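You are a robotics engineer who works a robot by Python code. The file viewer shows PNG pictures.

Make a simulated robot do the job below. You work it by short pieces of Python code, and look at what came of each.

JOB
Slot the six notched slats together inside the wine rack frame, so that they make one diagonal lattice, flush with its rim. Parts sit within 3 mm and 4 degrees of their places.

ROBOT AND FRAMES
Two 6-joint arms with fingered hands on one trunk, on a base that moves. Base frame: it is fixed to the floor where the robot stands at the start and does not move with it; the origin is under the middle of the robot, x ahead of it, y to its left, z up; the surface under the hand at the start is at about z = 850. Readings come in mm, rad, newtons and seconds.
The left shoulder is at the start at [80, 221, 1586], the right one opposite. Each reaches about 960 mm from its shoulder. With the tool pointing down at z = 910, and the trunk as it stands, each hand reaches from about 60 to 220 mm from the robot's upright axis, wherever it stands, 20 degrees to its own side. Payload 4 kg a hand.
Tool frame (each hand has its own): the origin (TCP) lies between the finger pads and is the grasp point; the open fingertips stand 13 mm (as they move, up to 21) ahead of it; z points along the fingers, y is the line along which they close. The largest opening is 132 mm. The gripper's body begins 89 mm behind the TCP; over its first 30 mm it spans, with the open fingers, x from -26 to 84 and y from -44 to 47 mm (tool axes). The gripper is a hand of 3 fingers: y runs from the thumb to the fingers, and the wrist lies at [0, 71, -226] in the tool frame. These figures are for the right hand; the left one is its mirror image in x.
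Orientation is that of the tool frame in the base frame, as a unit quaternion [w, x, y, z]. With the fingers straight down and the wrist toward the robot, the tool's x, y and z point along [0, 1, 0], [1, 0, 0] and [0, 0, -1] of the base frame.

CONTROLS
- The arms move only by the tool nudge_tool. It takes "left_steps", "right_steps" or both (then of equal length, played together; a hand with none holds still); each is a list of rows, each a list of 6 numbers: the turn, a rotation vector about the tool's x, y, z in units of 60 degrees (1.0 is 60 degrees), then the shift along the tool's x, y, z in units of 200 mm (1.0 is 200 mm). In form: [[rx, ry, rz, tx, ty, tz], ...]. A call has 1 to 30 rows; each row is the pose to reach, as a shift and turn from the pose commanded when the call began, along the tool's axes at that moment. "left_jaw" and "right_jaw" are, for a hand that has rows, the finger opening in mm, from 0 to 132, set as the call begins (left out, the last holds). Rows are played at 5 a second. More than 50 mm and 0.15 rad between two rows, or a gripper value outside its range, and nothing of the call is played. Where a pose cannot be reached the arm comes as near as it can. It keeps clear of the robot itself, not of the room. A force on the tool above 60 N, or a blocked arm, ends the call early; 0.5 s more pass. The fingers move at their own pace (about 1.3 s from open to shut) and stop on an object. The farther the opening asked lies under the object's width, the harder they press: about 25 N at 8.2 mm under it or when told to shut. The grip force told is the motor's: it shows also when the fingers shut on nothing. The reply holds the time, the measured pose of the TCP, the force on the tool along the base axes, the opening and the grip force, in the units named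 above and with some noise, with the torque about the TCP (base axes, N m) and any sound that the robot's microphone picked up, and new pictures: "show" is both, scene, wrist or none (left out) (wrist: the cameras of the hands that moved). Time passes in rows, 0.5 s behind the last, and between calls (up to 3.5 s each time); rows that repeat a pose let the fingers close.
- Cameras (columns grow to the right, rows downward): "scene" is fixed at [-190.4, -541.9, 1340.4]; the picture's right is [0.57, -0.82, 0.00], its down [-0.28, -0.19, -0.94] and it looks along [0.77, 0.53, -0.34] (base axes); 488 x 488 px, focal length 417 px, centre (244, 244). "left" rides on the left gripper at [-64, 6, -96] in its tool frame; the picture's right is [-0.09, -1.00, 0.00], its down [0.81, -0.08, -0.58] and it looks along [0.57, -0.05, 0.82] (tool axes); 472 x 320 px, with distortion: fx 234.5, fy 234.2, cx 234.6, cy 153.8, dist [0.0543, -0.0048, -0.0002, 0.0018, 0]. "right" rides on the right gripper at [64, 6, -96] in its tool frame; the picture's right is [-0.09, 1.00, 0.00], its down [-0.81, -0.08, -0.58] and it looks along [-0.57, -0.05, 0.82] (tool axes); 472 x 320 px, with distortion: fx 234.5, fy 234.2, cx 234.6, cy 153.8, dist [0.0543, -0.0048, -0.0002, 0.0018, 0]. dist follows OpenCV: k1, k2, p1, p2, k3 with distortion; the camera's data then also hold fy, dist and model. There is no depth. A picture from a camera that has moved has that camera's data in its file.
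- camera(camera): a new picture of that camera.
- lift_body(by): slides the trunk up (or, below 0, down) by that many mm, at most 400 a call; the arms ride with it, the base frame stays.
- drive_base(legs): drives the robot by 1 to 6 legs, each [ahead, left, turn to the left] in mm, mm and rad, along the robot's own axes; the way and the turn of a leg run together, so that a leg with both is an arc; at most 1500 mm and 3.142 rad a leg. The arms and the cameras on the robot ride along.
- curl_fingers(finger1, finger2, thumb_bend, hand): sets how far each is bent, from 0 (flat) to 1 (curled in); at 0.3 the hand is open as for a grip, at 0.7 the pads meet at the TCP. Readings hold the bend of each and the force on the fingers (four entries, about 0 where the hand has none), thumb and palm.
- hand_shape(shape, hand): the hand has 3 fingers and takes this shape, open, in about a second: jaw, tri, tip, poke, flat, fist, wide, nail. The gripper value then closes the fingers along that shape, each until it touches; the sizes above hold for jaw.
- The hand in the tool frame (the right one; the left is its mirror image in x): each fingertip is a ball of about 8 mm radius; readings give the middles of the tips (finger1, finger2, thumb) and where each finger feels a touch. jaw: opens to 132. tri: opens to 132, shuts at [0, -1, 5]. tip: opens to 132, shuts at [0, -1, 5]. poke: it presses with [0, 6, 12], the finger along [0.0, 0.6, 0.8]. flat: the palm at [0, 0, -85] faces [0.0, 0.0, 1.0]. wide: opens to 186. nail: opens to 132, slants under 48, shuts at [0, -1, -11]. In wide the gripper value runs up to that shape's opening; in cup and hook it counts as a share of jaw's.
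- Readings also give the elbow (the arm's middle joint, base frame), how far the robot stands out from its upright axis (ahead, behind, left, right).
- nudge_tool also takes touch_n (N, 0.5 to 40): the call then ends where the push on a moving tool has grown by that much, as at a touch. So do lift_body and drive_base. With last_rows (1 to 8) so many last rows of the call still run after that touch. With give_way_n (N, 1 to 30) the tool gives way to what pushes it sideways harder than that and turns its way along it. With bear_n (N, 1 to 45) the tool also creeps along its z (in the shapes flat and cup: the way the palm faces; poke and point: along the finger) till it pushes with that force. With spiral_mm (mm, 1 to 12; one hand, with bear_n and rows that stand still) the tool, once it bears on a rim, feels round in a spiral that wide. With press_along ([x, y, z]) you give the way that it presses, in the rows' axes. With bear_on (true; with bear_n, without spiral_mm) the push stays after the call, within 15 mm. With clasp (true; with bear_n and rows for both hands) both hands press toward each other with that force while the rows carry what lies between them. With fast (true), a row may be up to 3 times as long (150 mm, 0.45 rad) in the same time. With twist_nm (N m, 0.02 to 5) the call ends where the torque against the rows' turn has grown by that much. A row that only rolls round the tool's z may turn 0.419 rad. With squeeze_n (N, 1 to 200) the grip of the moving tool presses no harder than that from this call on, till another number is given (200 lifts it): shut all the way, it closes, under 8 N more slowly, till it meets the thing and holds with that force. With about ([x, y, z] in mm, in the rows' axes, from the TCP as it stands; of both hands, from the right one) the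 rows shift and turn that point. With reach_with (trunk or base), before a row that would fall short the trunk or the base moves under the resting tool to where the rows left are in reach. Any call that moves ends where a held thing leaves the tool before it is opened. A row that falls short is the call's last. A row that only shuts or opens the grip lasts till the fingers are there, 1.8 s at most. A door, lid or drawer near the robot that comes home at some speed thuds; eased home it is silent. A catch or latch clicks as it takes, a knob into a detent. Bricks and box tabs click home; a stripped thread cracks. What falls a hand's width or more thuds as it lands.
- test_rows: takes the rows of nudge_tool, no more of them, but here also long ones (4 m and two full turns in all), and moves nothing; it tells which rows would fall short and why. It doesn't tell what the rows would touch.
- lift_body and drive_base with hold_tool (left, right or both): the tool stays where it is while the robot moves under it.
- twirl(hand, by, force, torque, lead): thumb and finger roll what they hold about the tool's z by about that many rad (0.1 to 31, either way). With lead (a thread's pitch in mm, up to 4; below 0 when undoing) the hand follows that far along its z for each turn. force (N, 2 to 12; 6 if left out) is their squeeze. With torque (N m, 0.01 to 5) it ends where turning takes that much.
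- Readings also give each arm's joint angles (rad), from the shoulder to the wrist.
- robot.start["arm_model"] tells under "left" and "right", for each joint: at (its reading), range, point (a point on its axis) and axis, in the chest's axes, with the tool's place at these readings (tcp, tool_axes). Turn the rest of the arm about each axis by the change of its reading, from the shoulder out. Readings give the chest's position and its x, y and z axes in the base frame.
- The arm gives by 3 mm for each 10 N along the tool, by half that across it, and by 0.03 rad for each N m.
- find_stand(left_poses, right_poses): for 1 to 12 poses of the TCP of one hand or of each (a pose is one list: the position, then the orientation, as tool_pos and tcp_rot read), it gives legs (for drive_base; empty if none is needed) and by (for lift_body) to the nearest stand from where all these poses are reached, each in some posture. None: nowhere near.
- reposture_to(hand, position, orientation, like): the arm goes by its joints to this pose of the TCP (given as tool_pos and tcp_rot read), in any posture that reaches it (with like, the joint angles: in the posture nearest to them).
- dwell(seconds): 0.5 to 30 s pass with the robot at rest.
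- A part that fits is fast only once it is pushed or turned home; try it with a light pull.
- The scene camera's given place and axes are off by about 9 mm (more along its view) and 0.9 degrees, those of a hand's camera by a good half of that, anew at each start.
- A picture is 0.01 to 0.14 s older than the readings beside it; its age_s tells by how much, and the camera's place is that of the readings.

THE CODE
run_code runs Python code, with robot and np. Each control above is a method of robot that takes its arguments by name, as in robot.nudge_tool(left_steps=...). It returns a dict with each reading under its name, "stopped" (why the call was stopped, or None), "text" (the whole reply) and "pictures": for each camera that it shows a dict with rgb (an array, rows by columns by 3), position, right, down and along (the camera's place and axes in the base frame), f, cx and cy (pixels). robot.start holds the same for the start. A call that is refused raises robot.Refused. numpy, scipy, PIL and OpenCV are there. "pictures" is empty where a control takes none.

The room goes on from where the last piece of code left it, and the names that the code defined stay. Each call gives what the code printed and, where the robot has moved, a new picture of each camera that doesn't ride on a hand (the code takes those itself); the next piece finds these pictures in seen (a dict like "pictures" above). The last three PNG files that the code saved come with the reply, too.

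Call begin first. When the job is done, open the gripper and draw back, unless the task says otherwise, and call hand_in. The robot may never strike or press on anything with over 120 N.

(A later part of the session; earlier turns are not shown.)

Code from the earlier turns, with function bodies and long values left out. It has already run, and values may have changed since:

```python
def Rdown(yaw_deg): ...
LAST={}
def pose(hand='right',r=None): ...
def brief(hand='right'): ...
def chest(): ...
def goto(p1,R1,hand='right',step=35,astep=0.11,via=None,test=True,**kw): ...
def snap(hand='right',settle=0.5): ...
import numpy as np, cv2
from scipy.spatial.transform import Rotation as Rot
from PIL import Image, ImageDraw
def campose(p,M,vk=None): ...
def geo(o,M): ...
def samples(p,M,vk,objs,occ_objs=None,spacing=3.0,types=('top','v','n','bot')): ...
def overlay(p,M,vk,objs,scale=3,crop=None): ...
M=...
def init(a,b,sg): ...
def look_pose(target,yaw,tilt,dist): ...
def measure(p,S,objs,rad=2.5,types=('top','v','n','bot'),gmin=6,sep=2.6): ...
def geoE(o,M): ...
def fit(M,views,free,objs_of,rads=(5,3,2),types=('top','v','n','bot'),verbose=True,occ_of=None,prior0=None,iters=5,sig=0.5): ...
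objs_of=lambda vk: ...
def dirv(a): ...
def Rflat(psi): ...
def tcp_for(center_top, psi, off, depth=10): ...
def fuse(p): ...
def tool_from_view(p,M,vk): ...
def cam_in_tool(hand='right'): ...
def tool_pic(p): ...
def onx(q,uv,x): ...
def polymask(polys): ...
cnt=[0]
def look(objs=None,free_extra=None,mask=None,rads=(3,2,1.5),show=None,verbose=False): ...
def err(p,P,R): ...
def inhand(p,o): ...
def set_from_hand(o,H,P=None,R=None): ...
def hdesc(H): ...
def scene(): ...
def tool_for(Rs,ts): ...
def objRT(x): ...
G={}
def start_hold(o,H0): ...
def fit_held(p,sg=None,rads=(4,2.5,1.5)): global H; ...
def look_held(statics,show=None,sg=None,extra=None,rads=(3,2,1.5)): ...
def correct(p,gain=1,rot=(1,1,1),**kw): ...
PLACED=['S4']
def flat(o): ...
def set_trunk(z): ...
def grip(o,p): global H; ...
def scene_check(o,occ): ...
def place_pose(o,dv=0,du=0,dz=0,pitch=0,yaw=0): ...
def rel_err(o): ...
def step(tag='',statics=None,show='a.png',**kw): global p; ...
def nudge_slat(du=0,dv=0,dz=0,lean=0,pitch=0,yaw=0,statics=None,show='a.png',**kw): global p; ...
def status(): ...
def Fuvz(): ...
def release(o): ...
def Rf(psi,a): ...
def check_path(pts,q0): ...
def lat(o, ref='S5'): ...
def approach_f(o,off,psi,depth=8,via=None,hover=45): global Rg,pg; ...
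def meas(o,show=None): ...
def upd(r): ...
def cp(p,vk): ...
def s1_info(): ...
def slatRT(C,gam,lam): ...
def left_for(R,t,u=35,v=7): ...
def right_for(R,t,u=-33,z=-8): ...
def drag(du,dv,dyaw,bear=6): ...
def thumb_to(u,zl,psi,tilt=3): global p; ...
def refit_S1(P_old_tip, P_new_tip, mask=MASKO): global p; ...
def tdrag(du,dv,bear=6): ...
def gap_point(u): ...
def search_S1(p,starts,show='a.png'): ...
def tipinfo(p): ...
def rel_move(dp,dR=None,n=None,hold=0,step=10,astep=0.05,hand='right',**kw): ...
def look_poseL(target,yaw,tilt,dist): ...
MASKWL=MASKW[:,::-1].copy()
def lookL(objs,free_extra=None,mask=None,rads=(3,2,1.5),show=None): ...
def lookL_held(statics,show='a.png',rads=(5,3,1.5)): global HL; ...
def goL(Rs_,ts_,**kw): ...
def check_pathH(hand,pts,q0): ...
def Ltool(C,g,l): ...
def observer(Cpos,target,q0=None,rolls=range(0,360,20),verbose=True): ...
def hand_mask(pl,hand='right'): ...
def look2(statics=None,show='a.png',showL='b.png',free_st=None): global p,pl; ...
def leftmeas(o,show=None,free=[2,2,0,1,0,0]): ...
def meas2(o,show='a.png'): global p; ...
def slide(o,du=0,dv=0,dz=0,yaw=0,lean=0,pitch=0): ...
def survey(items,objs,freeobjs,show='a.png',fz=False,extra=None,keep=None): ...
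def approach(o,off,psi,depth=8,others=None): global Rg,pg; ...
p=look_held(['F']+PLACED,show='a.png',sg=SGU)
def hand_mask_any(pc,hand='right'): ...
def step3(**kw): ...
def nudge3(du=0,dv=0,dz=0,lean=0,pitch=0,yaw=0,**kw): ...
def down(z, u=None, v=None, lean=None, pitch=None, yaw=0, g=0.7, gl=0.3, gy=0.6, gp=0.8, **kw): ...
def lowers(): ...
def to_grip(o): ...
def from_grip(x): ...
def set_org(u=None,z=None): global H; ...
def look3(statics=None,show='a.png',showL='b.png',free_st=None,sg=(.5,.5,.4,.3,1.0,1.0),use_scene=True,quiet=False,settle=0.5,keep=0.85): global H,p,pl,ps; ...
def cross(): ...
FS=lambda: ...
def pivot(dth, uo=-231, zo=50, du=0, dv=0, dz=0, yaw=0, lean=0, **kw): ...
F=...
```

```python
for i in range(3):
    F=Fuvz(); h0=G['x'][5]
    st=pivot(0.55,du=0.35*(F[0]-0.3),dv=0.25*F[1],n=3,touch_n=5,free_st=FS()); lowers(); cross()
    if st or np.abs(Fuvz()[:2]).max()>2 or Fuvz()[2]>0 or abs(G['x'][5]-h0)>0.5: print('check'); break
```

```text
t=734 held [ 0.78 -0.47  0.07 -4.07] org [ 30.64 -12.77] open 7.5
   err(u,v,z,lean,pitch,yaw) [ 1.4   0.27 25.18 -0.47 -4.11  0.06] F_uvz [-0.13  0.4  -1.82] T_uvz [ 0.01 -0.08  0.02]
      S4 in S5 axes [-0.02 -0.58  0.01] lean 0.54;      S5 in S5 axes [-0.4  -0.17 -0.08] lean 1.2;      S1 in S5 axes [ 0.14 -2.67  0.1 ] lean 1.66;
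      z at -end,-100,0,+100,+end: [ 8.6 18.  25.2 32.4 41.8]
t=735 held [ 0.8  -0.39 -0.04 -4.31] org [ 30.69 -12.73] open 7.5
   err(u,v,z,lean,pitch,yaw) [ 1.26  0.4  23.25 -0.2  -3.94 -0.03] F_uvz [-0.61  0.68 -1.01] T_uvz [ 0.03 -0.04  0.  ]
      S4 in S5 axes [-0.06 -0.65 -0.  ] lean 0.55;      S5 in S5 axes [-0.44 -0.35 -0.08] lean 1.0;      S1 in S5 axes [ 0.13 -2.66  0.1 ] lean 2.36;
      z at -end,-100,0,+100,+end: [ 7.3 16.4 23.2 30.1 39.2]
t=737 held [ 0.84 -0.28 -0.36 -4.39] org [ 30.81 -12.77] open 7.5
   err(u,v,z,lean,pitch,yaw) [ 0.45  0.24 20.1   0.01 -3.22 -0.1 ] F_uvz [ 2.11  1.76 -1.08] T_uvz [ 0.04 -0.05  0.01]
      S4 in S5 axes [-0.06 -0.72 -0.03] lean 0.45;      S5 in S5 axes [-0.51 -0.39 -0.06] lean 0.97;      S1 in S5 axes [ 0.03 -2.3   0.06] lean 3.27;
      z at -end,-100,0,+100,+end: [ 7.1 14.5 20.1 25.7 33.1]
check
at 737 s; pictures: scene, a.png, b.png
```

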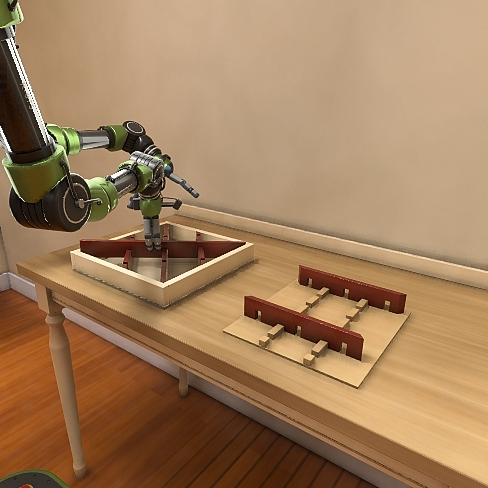

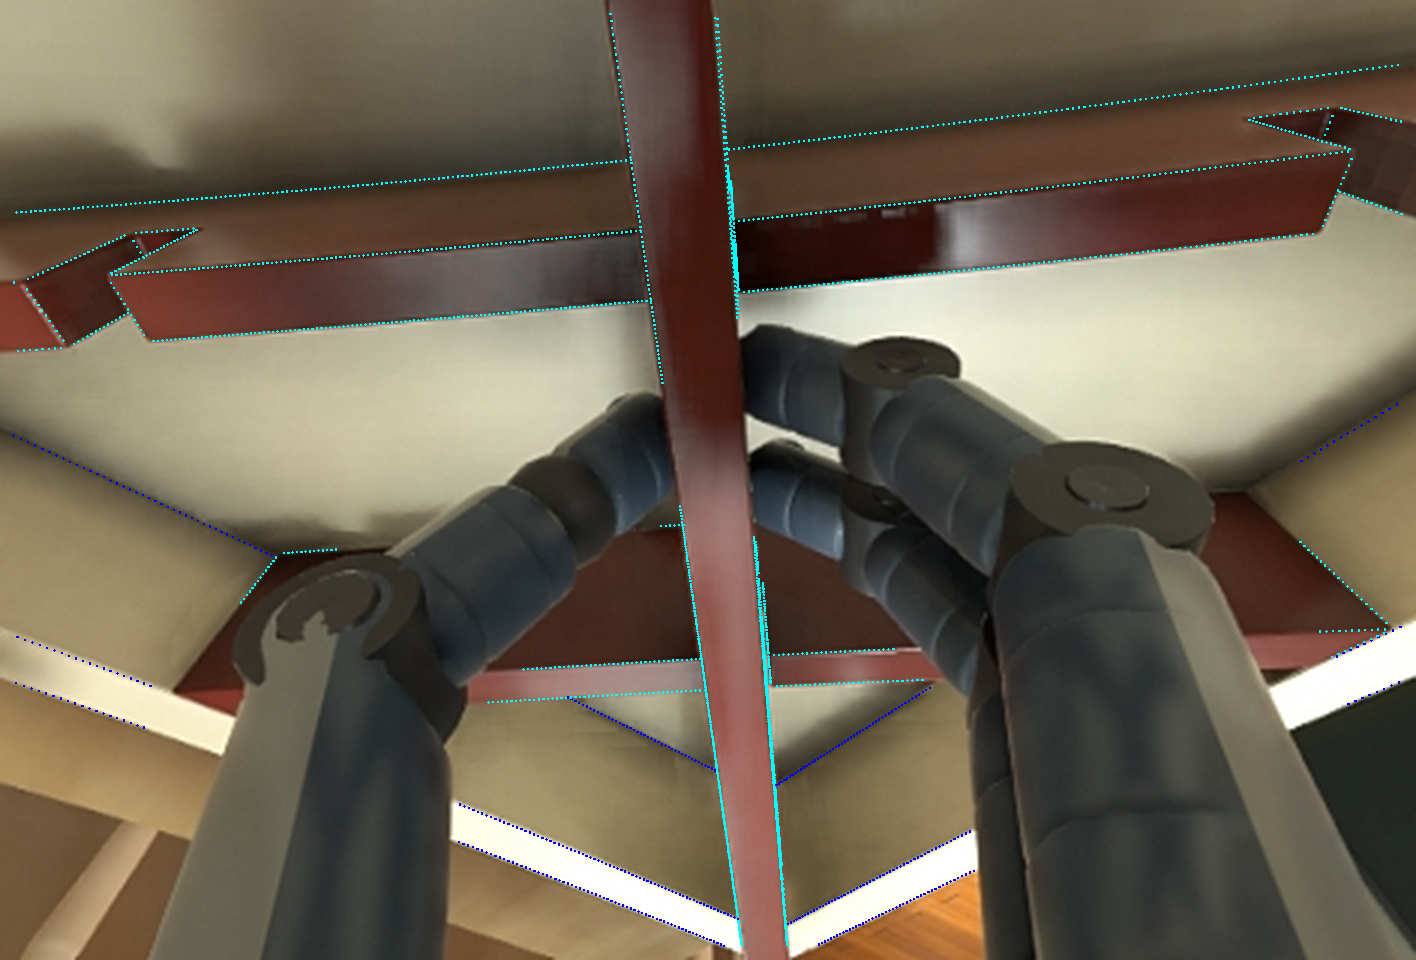

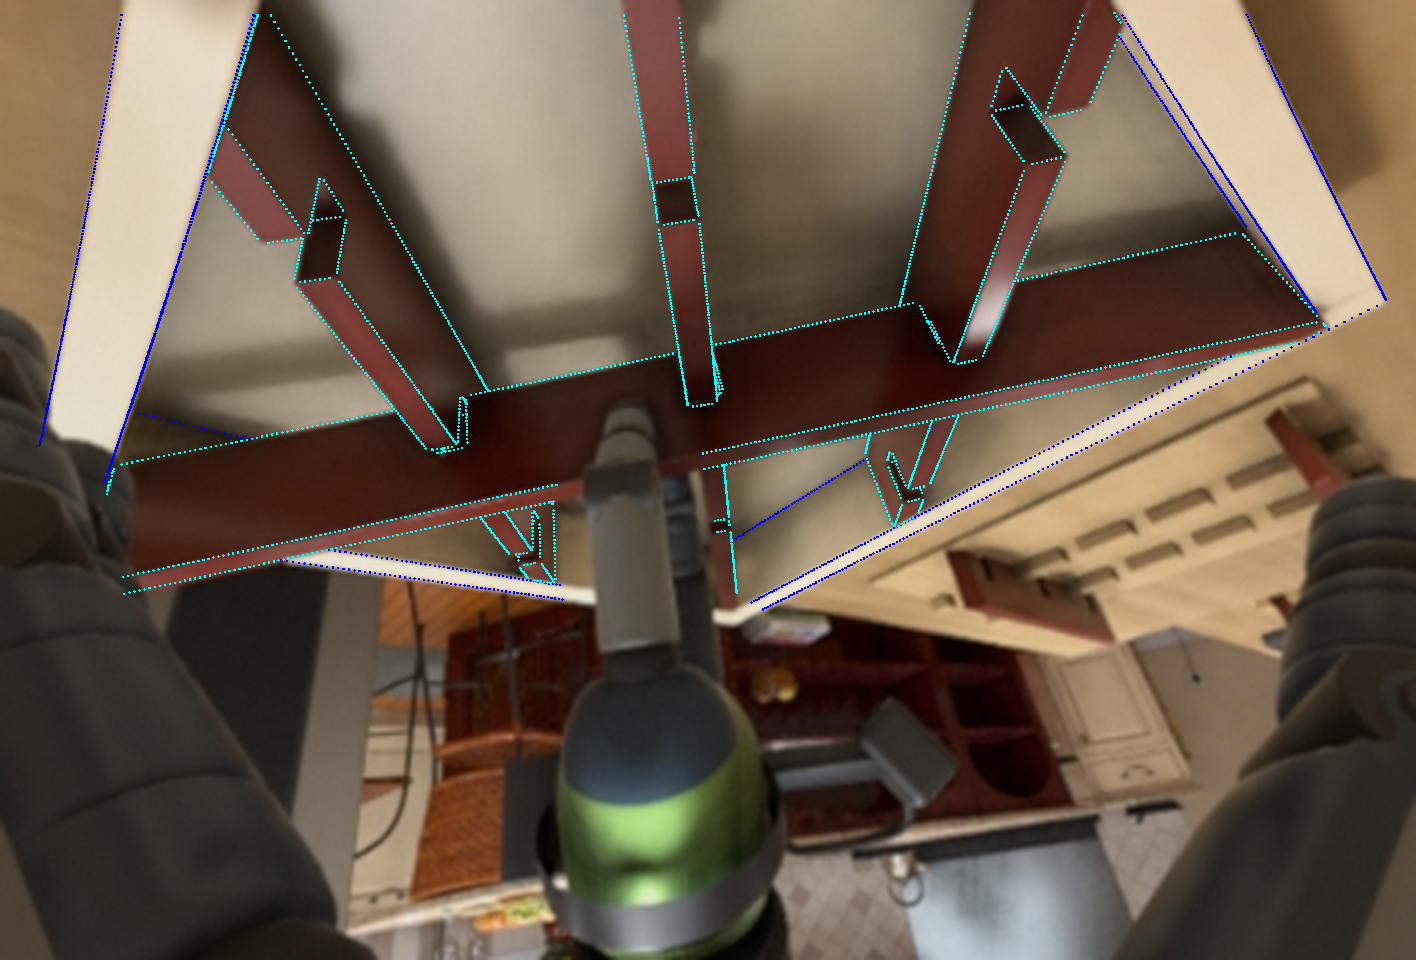

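```python
for i in range(5):
    F=Fuvz(); h0=G['x'][5]
    st=pivot(0.55,du=0.25*(F[0]-0.3),dv=0.25*F[1],n=3,touch_n=5,free_st=FS()); lowers(); cross()
    if st or np.abs(Fuvz()[:2]).max()>2.5 or Fuvz()[2]>0.5 or abs(G['x'][5]-h0)>0.6: print('check'); break
```

```text
t=738 held [ 0.64 -0.37  0.51 -4.53] org [ 30.71 -12.69] open 7.5
   err(u,v,z,lean,pitch,yaw) [ 0.76 -0.11 18.14 -0.75 -2.94 -0.03] F_uvz [ 0.17  0.72 -1.43] T_uvz [-0.03 -0.04 -0.01]
      S4 in S5 axes [ 0.   -0.75 -0.03] lean 0.37;      S5 in S5 axes [-0.45 -0.35 -0.05] lean 0.96;      S1 in S5 axes [ 0.16 -2.32  0.05] lean 3.07;
      z at -end,-100,0,+100,+end: [ 6.3 13.  18.1 23.3 30. ]
t=740 held [ 0.85 -0.3  -0.22 -5.07] org [ 30.83 -12.8 ] open 7.4
   err(u,v,z,lean,pitch,yaw) [ 0.43  0.55 15.95 -0.3  -2.84 -0.05] F_uvz [ 2.23 -0.13 -1.28] T_uvz [ 0.02 -0.04  0.02]
      S4 in S5 axes [ 0.04 -0.92 -0.04] lean 0.26;      S5 in S5 axes [-0.37 -0.58 -0.05] lean 0.78;      S1 in S5 axes [ 0.19 -1.94  0.04] lean 2.86;
      z at -end,-100,0,+100,+end: [ 4.5 11.  16.  20.9 27.4]
t=742 held [ 0.72 -0.29  0.52 -4.8 ] org [ 30.6  -12.75] open 7.4
   err(u,v,z,lean,pitch,yaw) [ 0.4   0.02 13.27 -0.87 -2.16 -0.08] F_uvz [ 2.6   0.01 -0.52] T_uvz [ 0.02 -0.02  0.01]
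      S4 in S5 axes [ 0.08 -0.97 -0.07] lean 0.1;      S5 in S5 axes [-0.38 -0.59 -0.05] lean 0.63;      S1 in S5 axes [ 0.17 -1.37  0.03] lean 2.24;
      z at -end,-100,0,+100,+end: [ 4.5  9.5 13.3 17.  22. ]
check
at 742 s; pictures: scene, a.png, b.png
```

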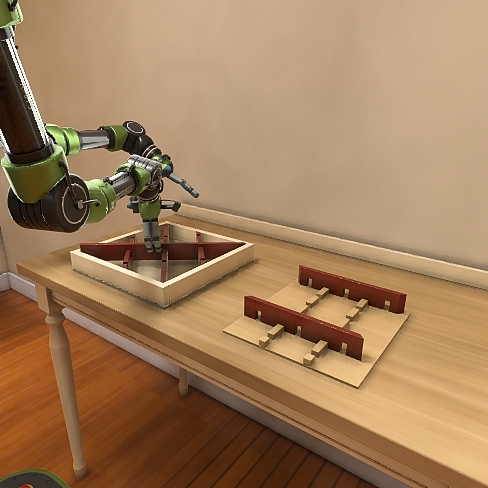

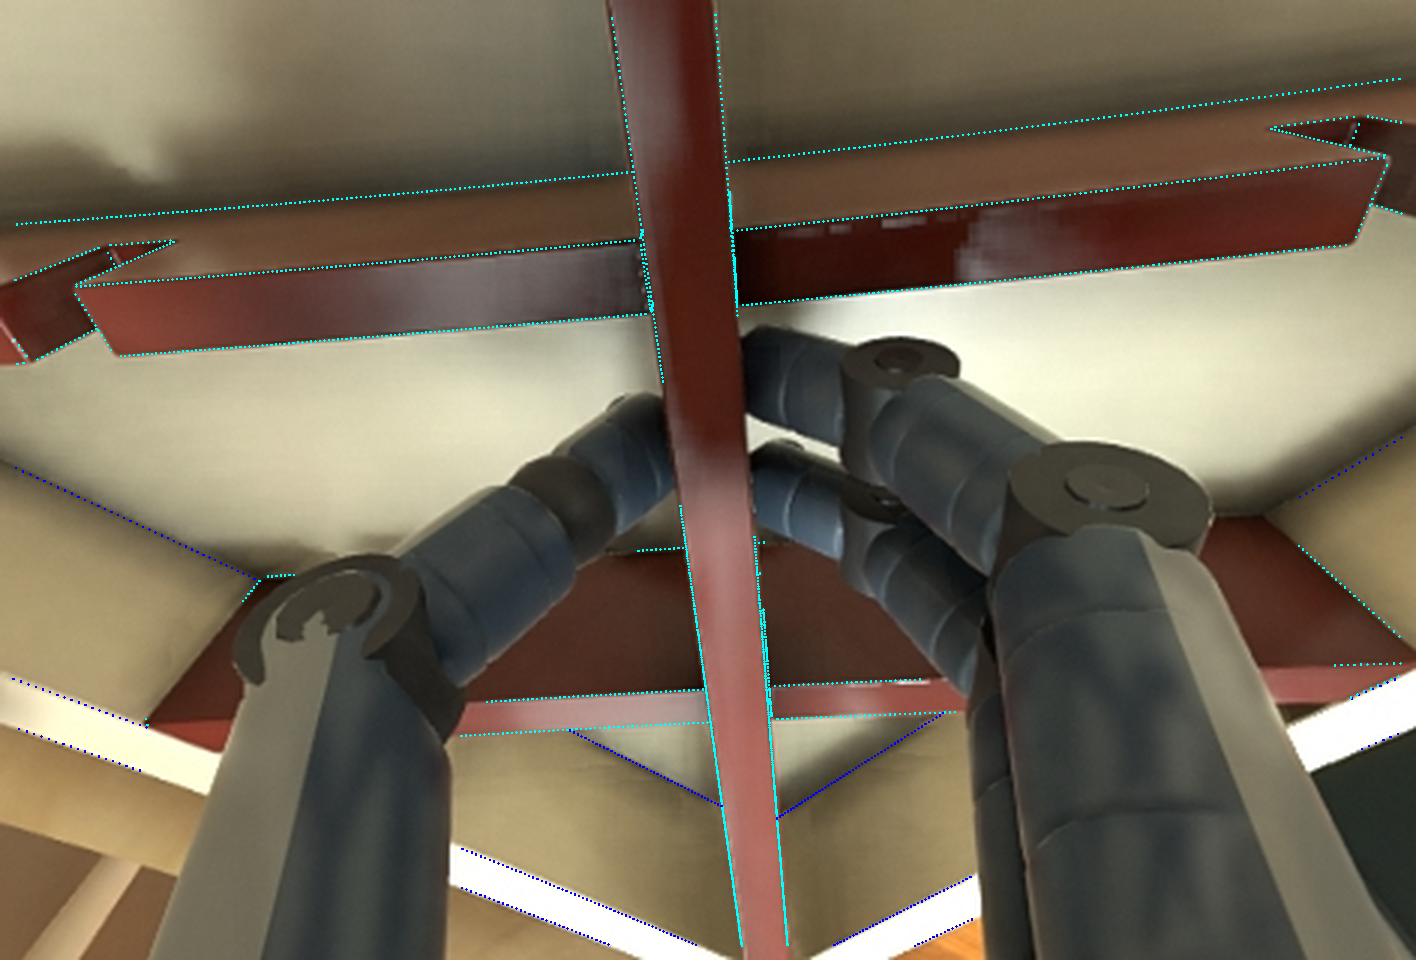

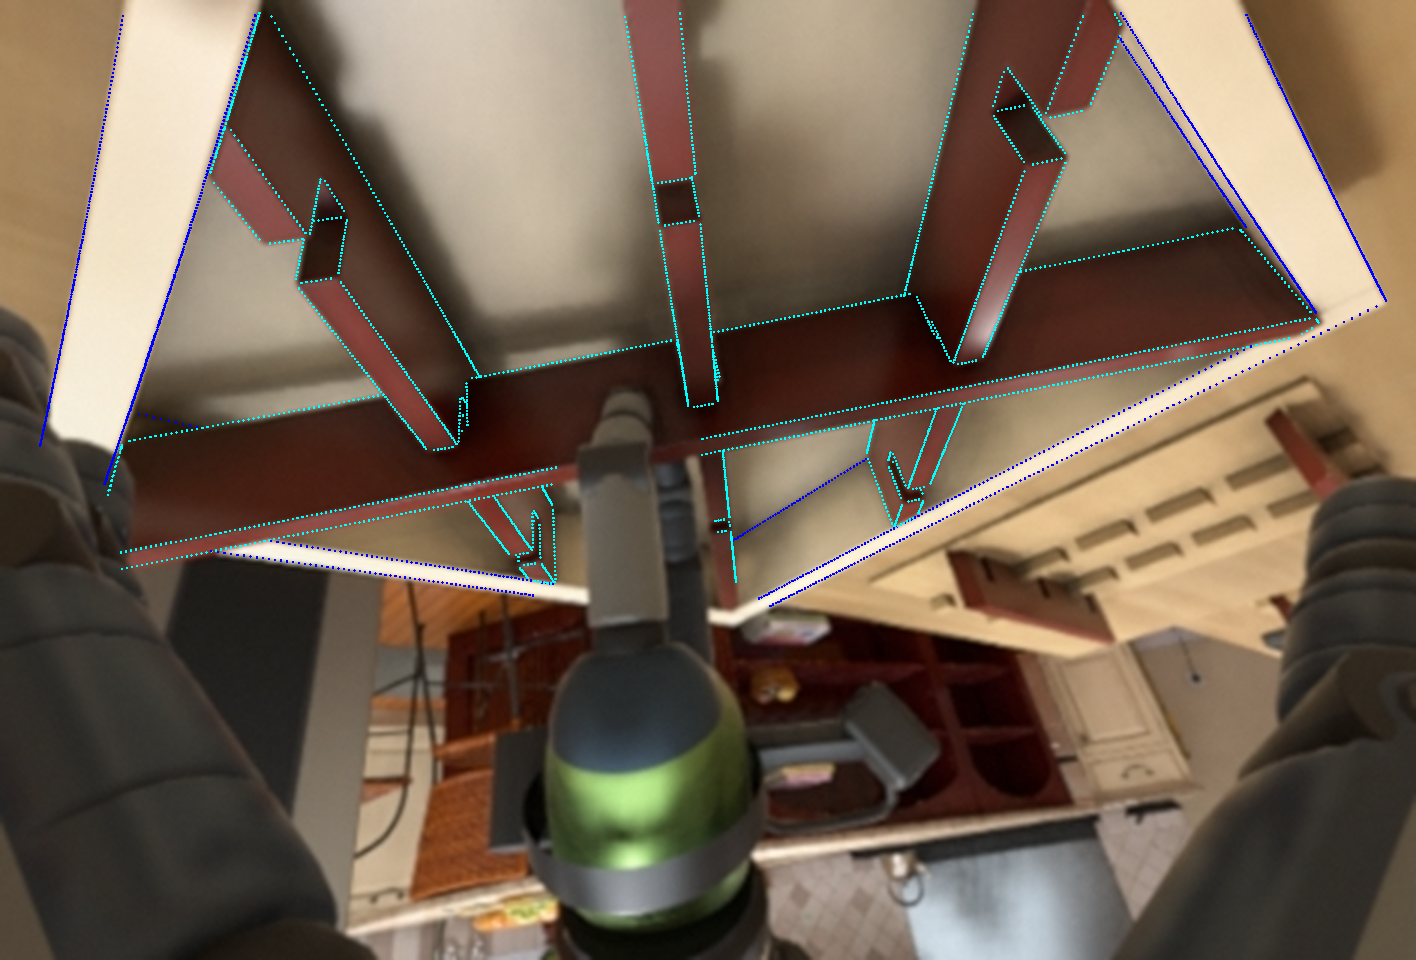

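```python
for i in range(4):
    F=Fuvz(); h0=G['x'][5]; e=rel_err('S3'); dth=min(0.55,max(0,-e[4]))
    st=pivot(dth,du=0.25*(F[0]-0.3),dv=0.25*F[1],n=3,touch_n=5,free_st=FS()); lowers(); cross()
    if st or np.abs(Fuvz()[:2]).max()>3.5 or Fuvz()[2]>1.5 or abs(G['x'][5]-h0)>0.8: print('check'); break
```

```text
t=743 held [ 0.65 -0.5   0.24 -5.04] org [ 30.5  -12.93] open 7.4
   err(u,v,z,lean,pitch,yaw) [ 0.16  0.48 12.   -0.34 -1.7   0.15] F_uvz [ 1.94 -0.79 -0.83] T_uvz [-0.04 -0.04 -0.02]
      S4 in S5 axes [ 0.29 -0.77 -0.06] lean 0.04;      S5 in S5 axes [-0.15 -0.41 -0.03] lean 0.57;      S1 in S5 axes [ 0.32 -0.94  0.05] lean 1.56;
      z at -end,-100,0,+100,+end: [ 5.1  9.  12.  15.  18.9]
t=745 held [ 0.62 -0.28  0.42 -4.86] org [ 30.28 -12.71] open 7.4
   err(u,v,z,lean,pitch,yaw) [ 0.54  0.19  9.07 -0.84 -0.95 -0.08] F_uvz [-0.02 -0.13 -1.4 ] T_uvz [0.05 0.01 0.02]
      S4 in S5 axes [ 0.56 -0.76 -0.07] lean -0.02;      S5 in S5 axes [ 0.   -0.41 -0.04] lean 0.48;      S1 in S5 axes [ 0.45 -0.74  0.07] lean 0.82;
      z at -end,-100,0,+100,+end: [ 5.2  7.4  9.1 10.7 12.9]
t=746 held [ 0.56 -0.65  0.4  -5.59] org [ 30.27 -12.75] open 7.4
   err(u,v,z,lean,pitch,yaw) [ 0.21  0.41  6.88 -0.64 -1.23  0.21] F_uvz [ 1.48 -0.19 -1.57] T_uvz [ 0.04 -0.08  0.01]
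      S4 in S5 axes [ 0.64 -0.57 -0.02] lean -0.06;      S5 in S5 axes [ 0.11 -0.21 -0.  ] lean 0.46;      S1 in S5 axes [ 0.46 -0.32  0.01] lean 0.36;
      z at -end,-100,0,+100,+end: [ 1.9  4.7  6.9  9.  11.9]
t=748 held [ 0.63 -0.52  0.31 -5.66] org [ 30.77 -12.62] open 7.4
   err(u,v,z,lean,pitch,yaw) [-0.19  0.74  3.8  -0.41 -0.86  0.06] F_uvz [ 0.47 -0.22 -1.34] T_uvz [-0.03 -0.05  0.  ]
      S4 in S5 axes [ 0.67 -0.63  0.  ] lean -0.01;      S5 in S5 axes [ 0.16 -0.41  0.01] lean 0.3;      S1 in S5 axes [ 0.55 -0.27  0.01] lean 0.12;
      z at -end,-100,0,+100,+end: [0.3 2.3 3.8 5.3 7.3]
at 748 s; pictures: scene, a.png, b.png
```

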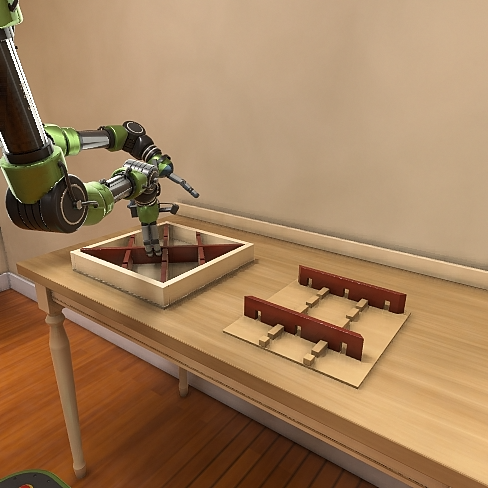

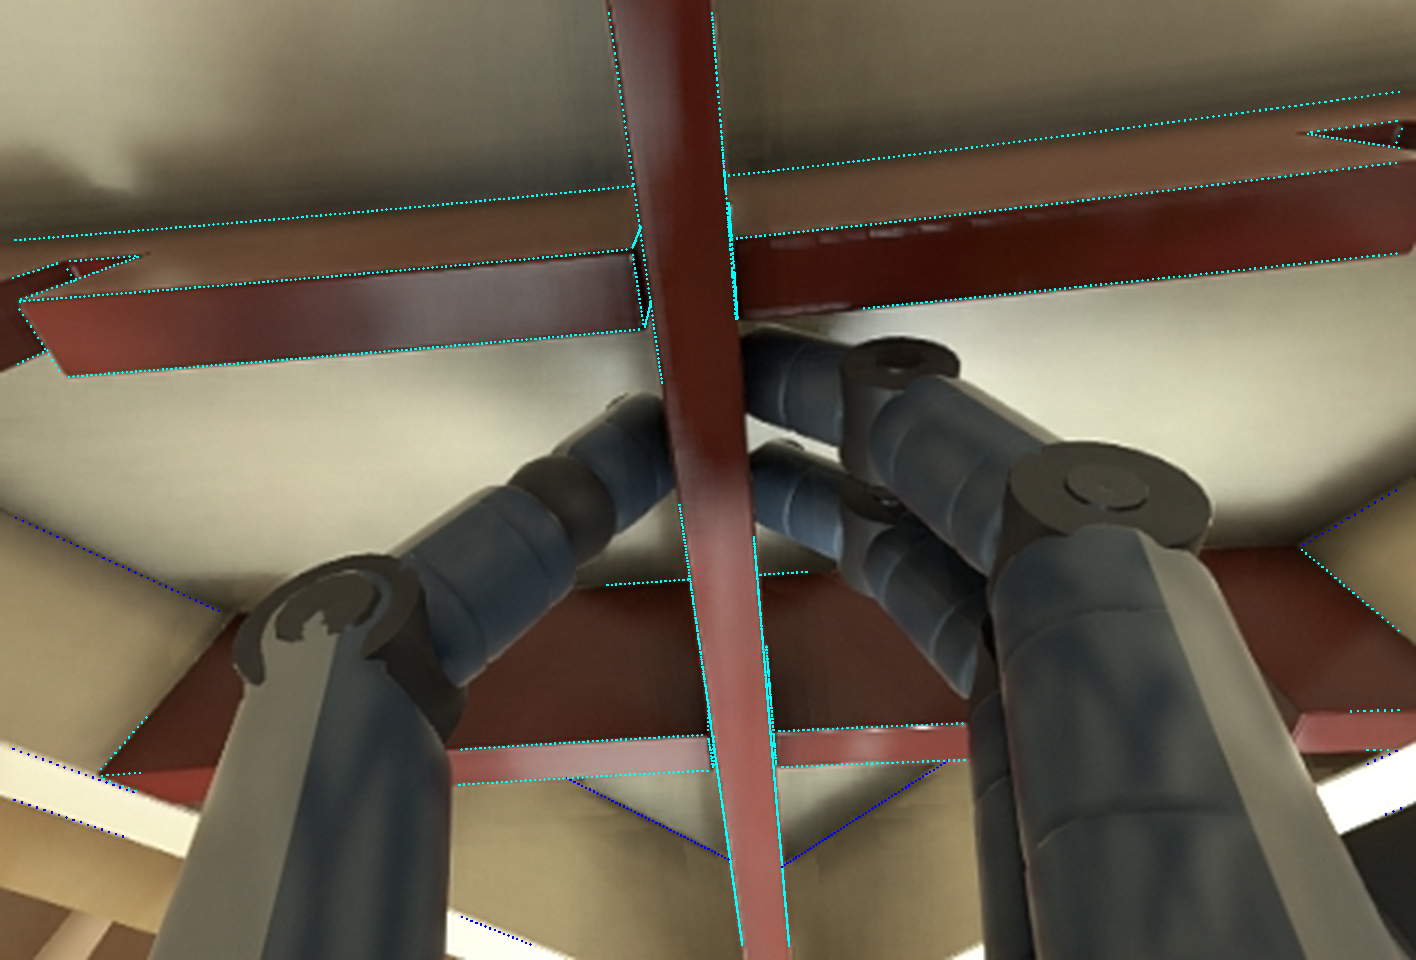

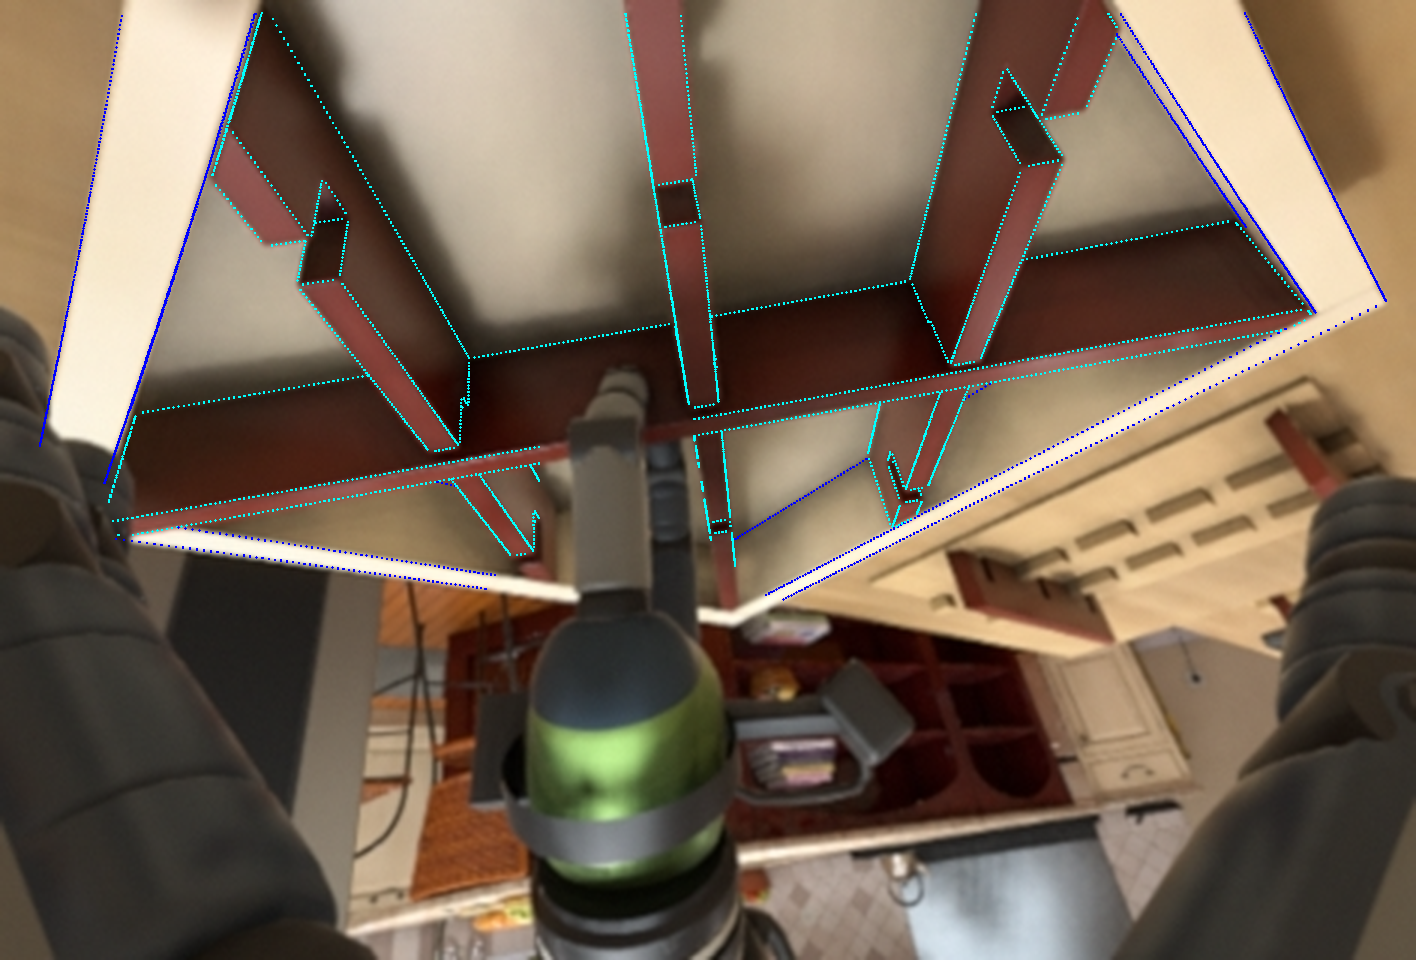

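```python
for i in range(4):
    F=Fuvz()
    st=nudge3(dz=-2.0,du=0.2*F[0],dv=0.2*F[1],n=3,touch_n=4,free_st=FS()); lowers(); cross()
    if st or Fuvz()[2]>1.5: print('bears'); break
```

```text
t=750 held [ 0.63 -0.52  0.29 -5.17] org [ 29.91 -12.75] open 7.4
   err(u,v,z,lean,pitch,yaw) [ 0.48  0.71  2.07 -0.38 -0.4   0.08] F_uvz [ 1.01 -0.61 -1.69] T_uvz [ 0.03  0.   -0.01]
      S4 in S5 axes [ 0.68 -0.6   0.02] lean -0.08;      S5 in S5 axes [ 0.21 -0.49 -0.01] lean 0.22;      S1 in S5 axes [ 0.61 -0.18 -0.01] lean -0.0;
      z at -end,-100,0,+100,+end: [0.5 1.4 2.1 2.8 3.7]
t=751 held [ 0.74 -0.36  0.58 -4.82] org [ 30.27 -12.66] open 7.4
   err(u,v,z,lean,pitch,yaw) [-0.03  0.62  0.   -0.69 -0.03 -0.08] F_uvz [ 0.69 -0.27 -1.52] T_uvz [ 0.01 -0.03 -0.01]
      S4 in S5 axes [ 0.71 -0.56  0.02] lean -0.08;      S5 in S5 axes [ 0.21 -0.42  0.01] lean 0.18;      S1 in S5 axes [ 0.57 -0.06 -0.03] lean -0.11;
      z at -end,-100,0,+100,+end: [-0.1 -0.   0.   0.   0.1]
t=753 held [ 0.7  -0.3   0.75 -4.85] org [ 30.43 -12.75] open 7.4
   err(u,v,z,lean,pitch,yaw) [-0.05  0.38 -0.2  -0.92 -0.01 -0.14] F_uvz [-0.84  0.04  1.33] T_uvz [0. 0. 0.]
      S4 in S5 axes [ 0.73 -0.56  0.02] lean -0.14;      S5 in S5 axes [ 0.27 -0.48  0.02] lean 0.05;      S1 in S5 axes [ 0.57 -0.09 -0.04] lean -0.11;
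      z at -end,-100,0,+100,+end: [-0.2 -0.2 -0.2 -0.2 -0.2]
STOP: stopped in row 3 (right hand): the force on the tool changed by as much as was asked; the commanded pose now lies on the row's line, as far along as the tool got
t=754 held [ 0.7  -0.33  0.85 -4.85] org [ 30.5  -12.63] open 7.4
   err(u,v,z,lean,pitch,yaw) [-0.09  0.3  -0.2  -0.98 -0.01 -0.14] F_uvz [ 0.15 -0.03  0.47] T_uvz [ 0.01 -0.01 -0.01]
      S4 in S5 axes [ 0.67 -0.58  0.01] lean -0.13;      S5 in S5 axes [ 0.26 -0.48  0.02] lean 0.05;      S1 in S5 axes [ 0.57 -0.07 -0.04] lean -0.15;
      z at -end,-100,0,+100,+end: [-0.3 -0.2 -0.2 -0.2 -0.2]
bears
at 755 s; pictures: scene, a.png, b.png
```

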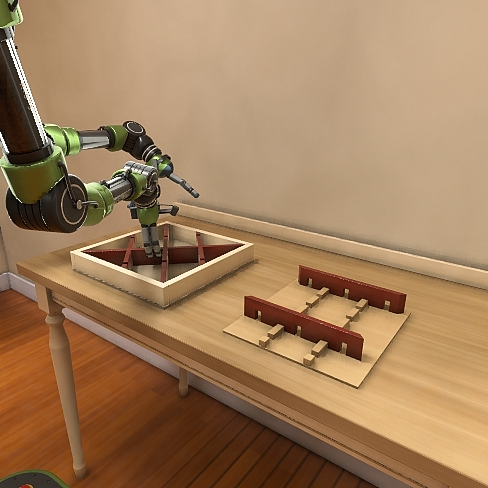

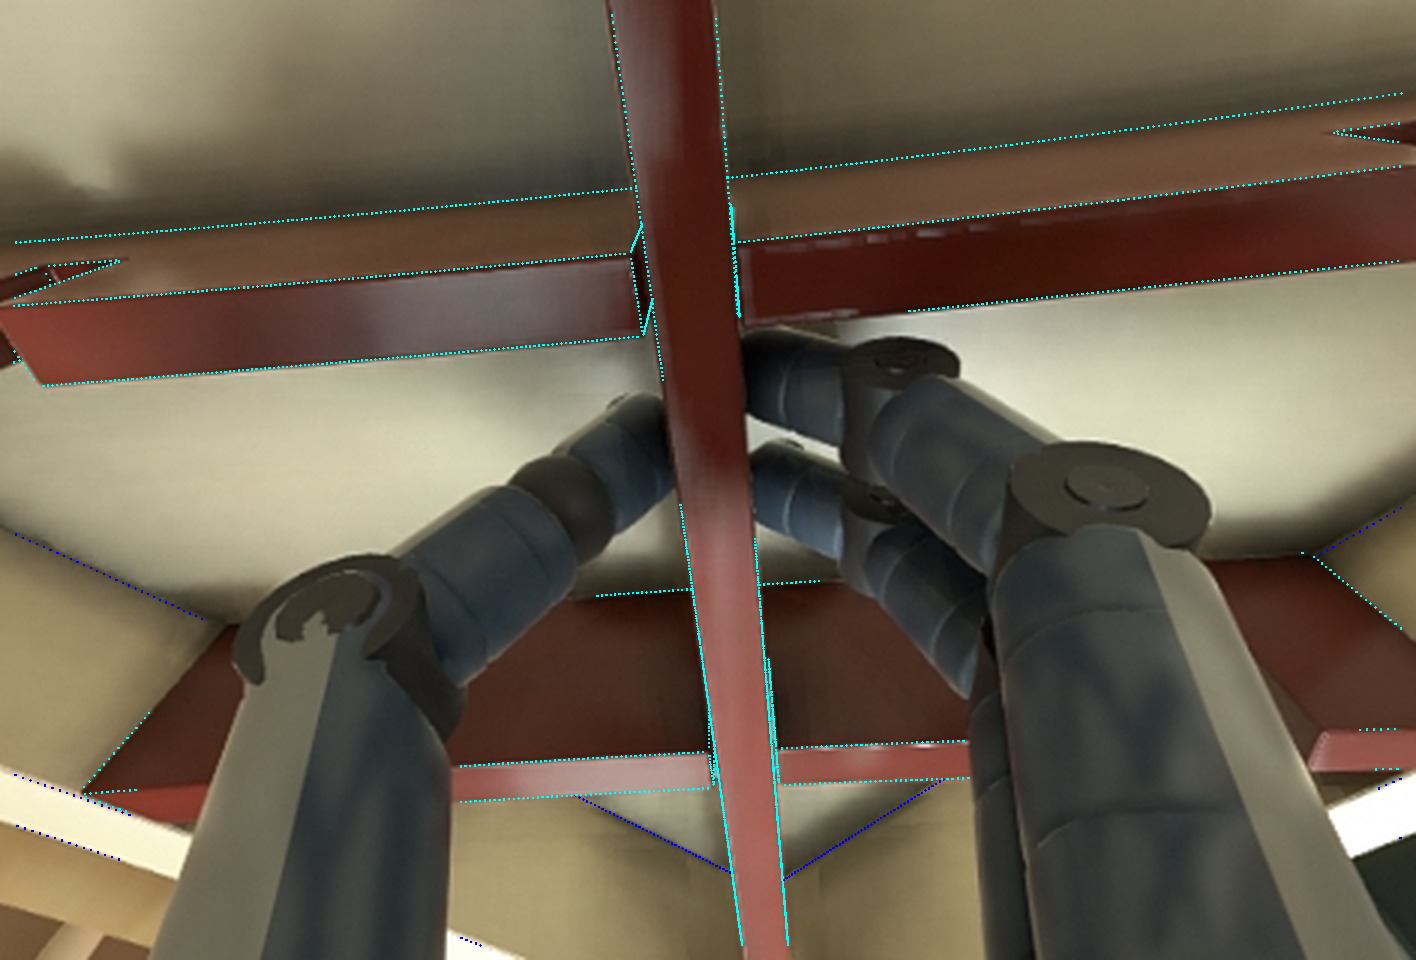

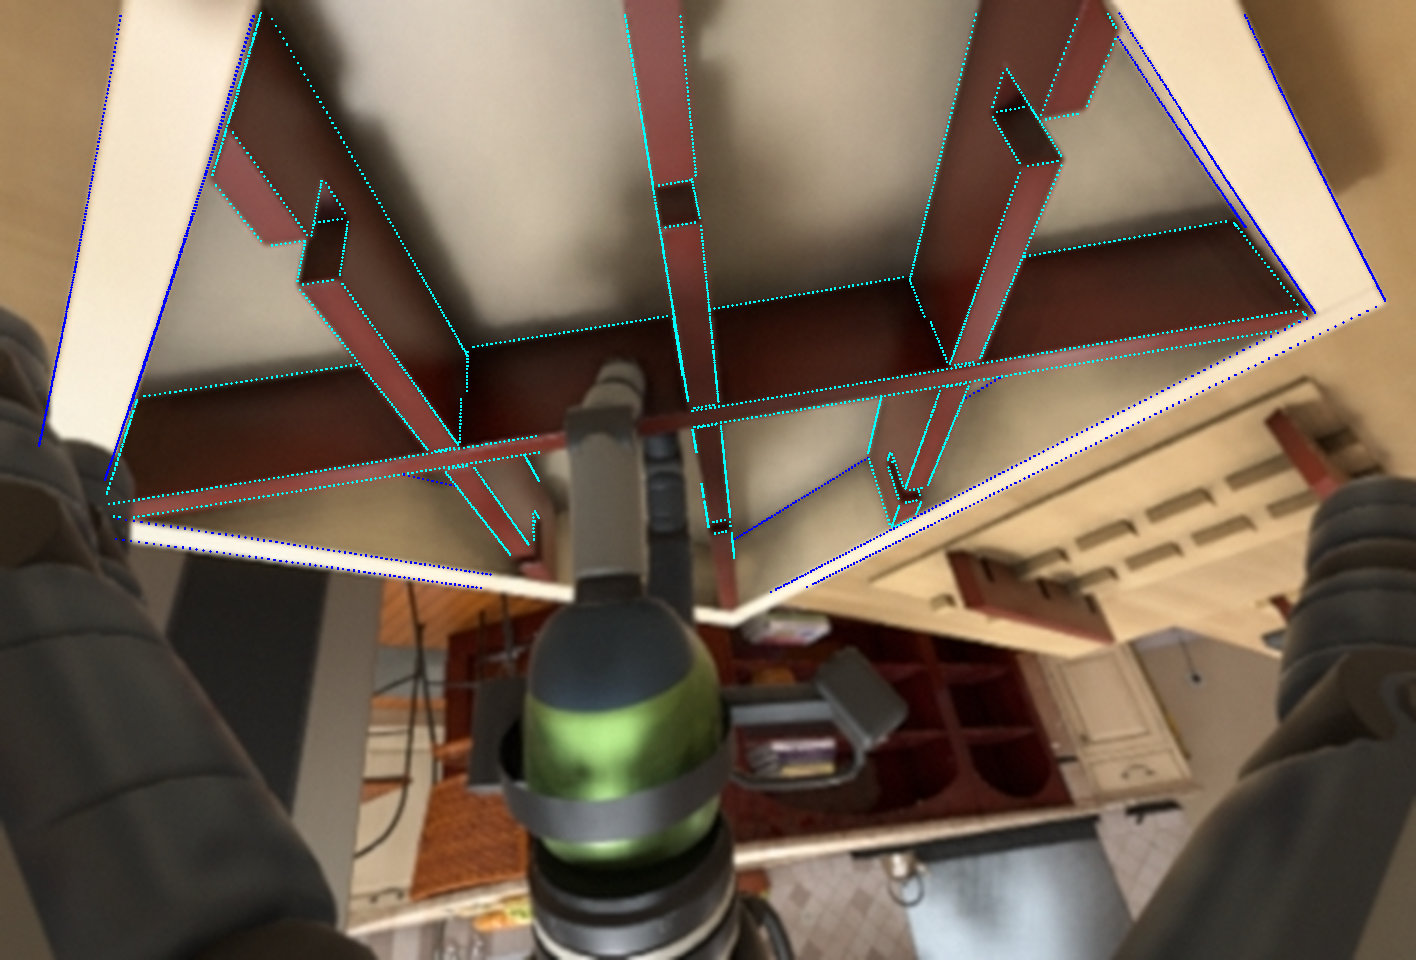

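```python
release('S3'); brief()
for o in PLACED: flat(o)
p=look(objs=['F']+PLACED,show='a.png')
pl=fuse(snap('left',settle=0)); pl['mask']=MASKWL|hand_mask(pl); cnt[0]+=1; vl='k%d'%cnt[0]
fr={'v_'+vl:[.6,.6,.6,1.5,1.5,1.5],'v_'+p['vk']:[.45,.45,.45,1.1,1.1,1.1]}; fr.update({o:[1,1,0,.4,0,0] for o in PLACED})
SD,det=fit(M,{vl:pl,p['vk']:p},fr,lambda k:['F']+PLACED,rads=(3,2,1.5),verbose=False); lowers()
Image.fromarray(overlay(pl,M,vl,['F']+PLACED,3)).save('b.png')
```

```text
right pos [597.1 310.4 896.9] F [-0.4, 0.1, 0.2] T [0.0, 0.01, 0.01] open 23.3 gf 0.1 q [-0.38, 0.161, 0.0, 1.45, 0.215, -0.934, 2.674] stopped None
released [-0.06  0.71 -0.   -0.06 -0.05 -0.18]
None
right pos [598.4 310.2 947.1] F [0.0, -0.5, -0.1] T [-0.05, -0.04, 0.01] open 23.3 gf 0.0 q [-0.38, 0.159, 0.0, 1.597, 0.195, -1.075, 2.709] stopped None
      S4 in S5 axes [ 0.52 -0.57 -0.03] lean 0.0;      S5 in S5 axes [ 0.12 -0.54 -0.01] lean 0.0;      S1 in S5 axes [ 0.67 -0.1  -0.05] lean 0.0;      S3 in S5 axes [ 0.17 -0.75 -0.15] lean 0.0;
at 760 s; pictures: scene, a.png, b.png
```

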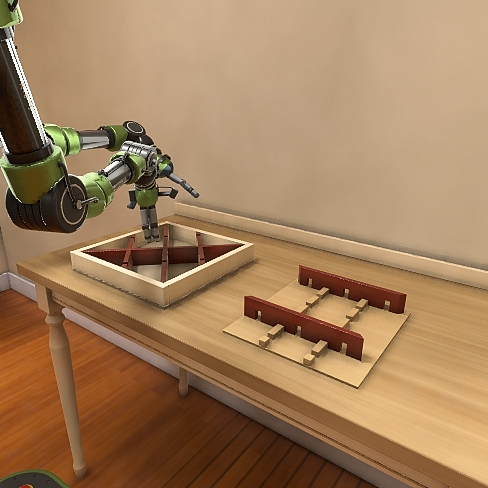

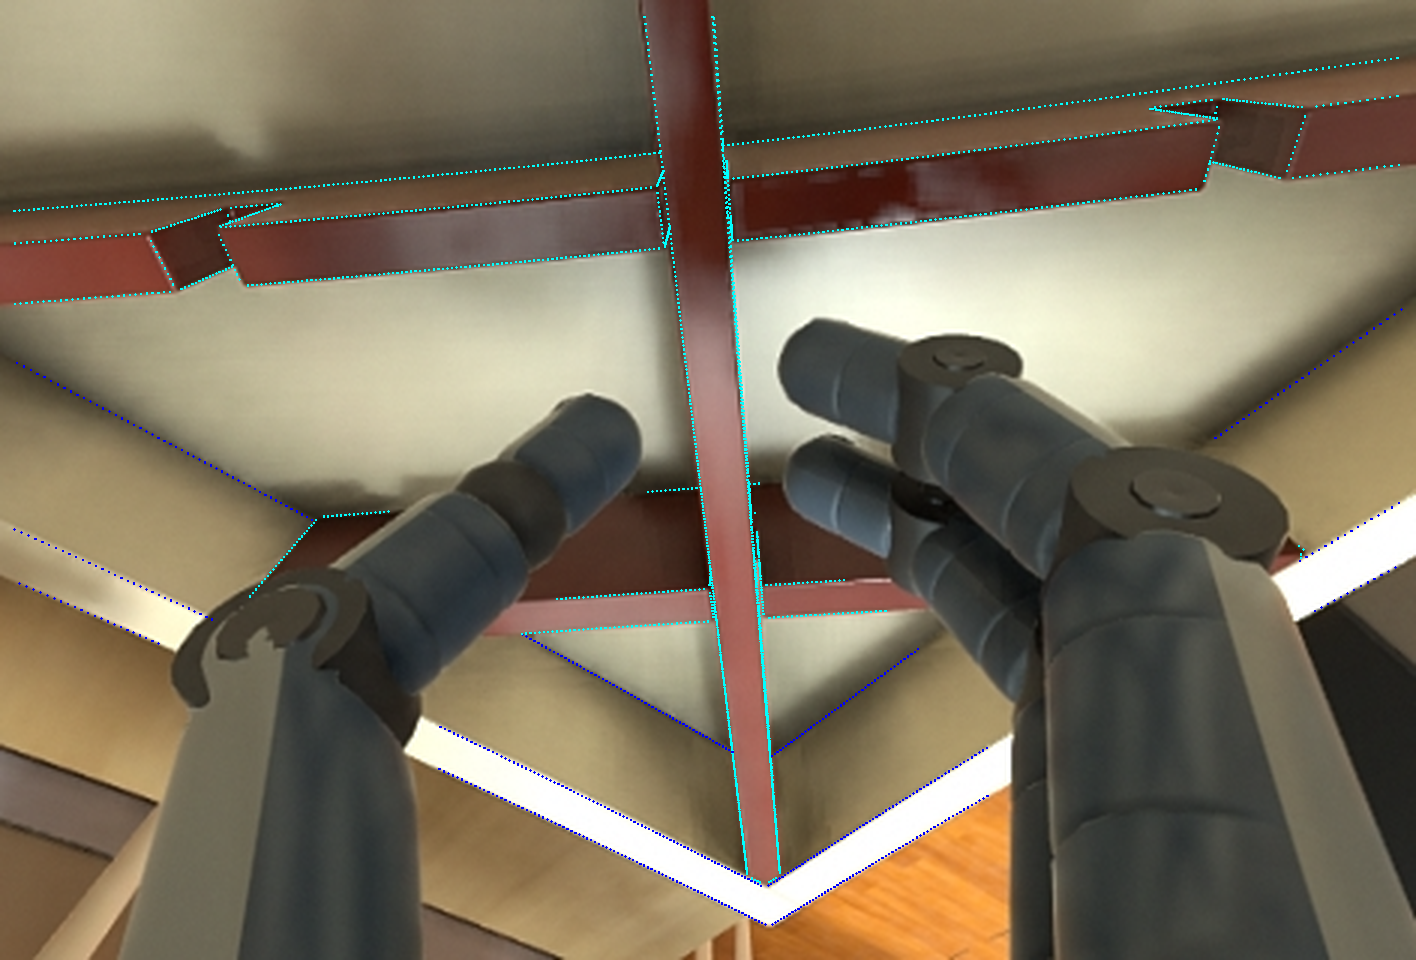

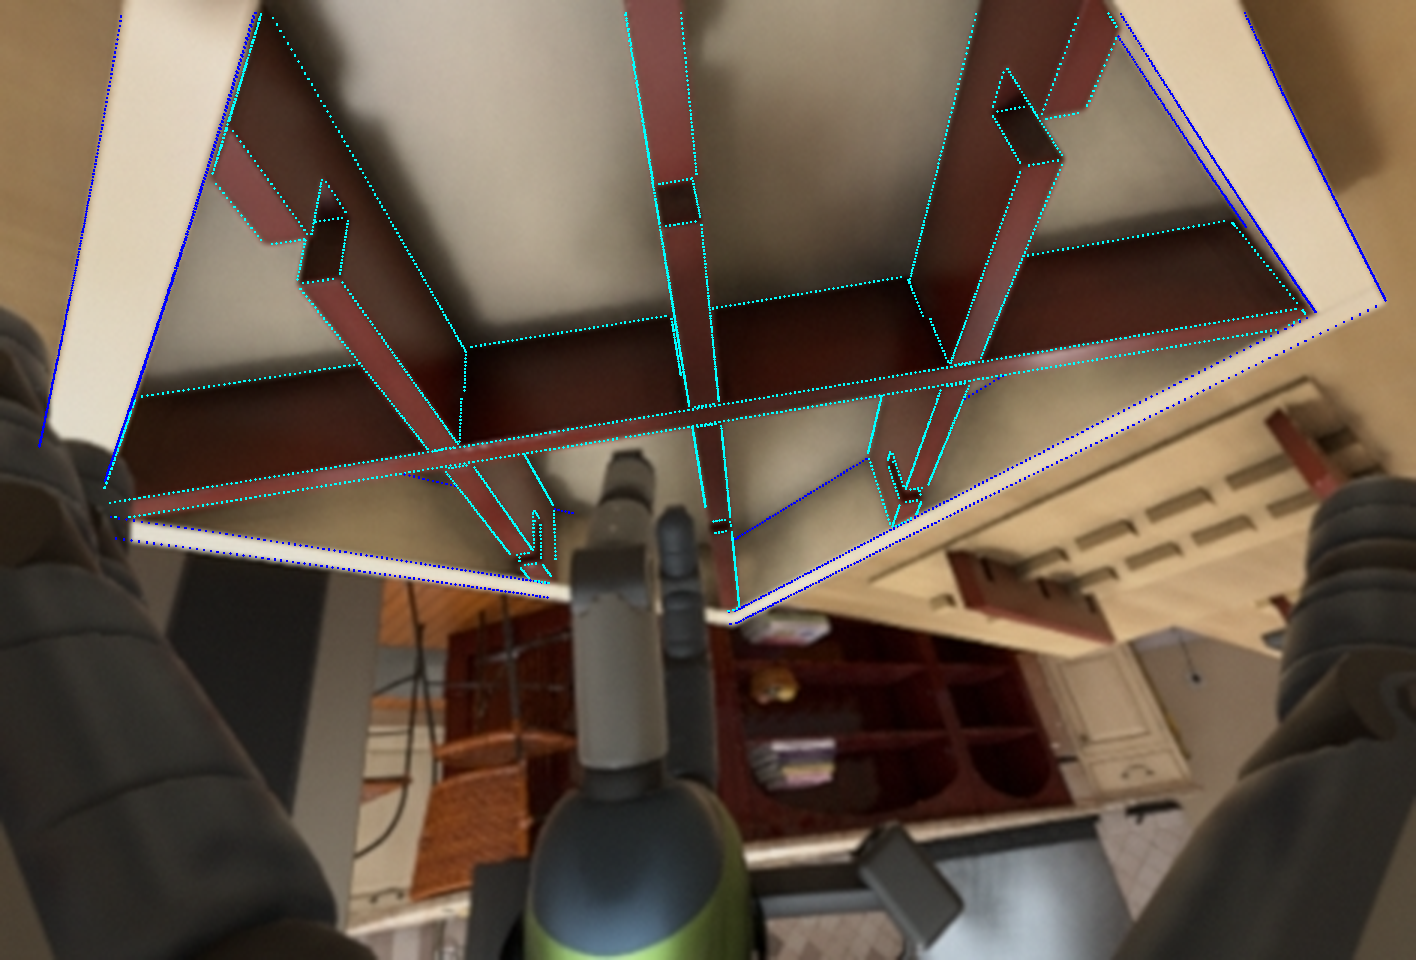

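```python
r=rel_move([0,0,60],step=15); r=rel_move([0,20,30],hand='left',step=15)
P0,R0=pose(); psi=M['S6'][3]+270; pg=tcp_for(M['S6'][:3],psi,-30,8); print(pg,psi,M['S6'])
goto([620,60,1010],Rdown(195),step=25,astep=0.08)
set_trunk(1482); brief(); brief('left'); print(chest())
P0,R0=pose()
print(check_pathH('right',[(P0,R0),(pg+[0,0,75],Rdown(psi)),(pg,Rdown(psi))],LAST['right_joint angles'])[0])
```

```text
[ 731.33 -184.34  896.86] 178.52885643172772 [ 730.56 -214.33  904.86  -91.47    0.35    0.05]
right pos [618.2  62.1 982.8] F [0.2, -0.2, 0.0] T [0.03, -0.03, 0.03] open 23.3 gf 0.1 q [0.161, 0.164, 0.0, 1.782, 0.276, -1.297, 2.737] stopped None
left pos [ 708.5  395.2 1000.9] F [0.7, 0.2, 0.0] T [0.0, 0.01, 0.0] open 184.5 gf 0.1 q [-0.035, 0.632, 0.0, 1.026, 0.922, -1.405, 2.276] stopped None
[  44.4  332.5 1484.1]
[0.29 0.32 0.34 0.36 0.38 0.4  0.43 0.41 0.16]
at 767 s; pictures: scene
```

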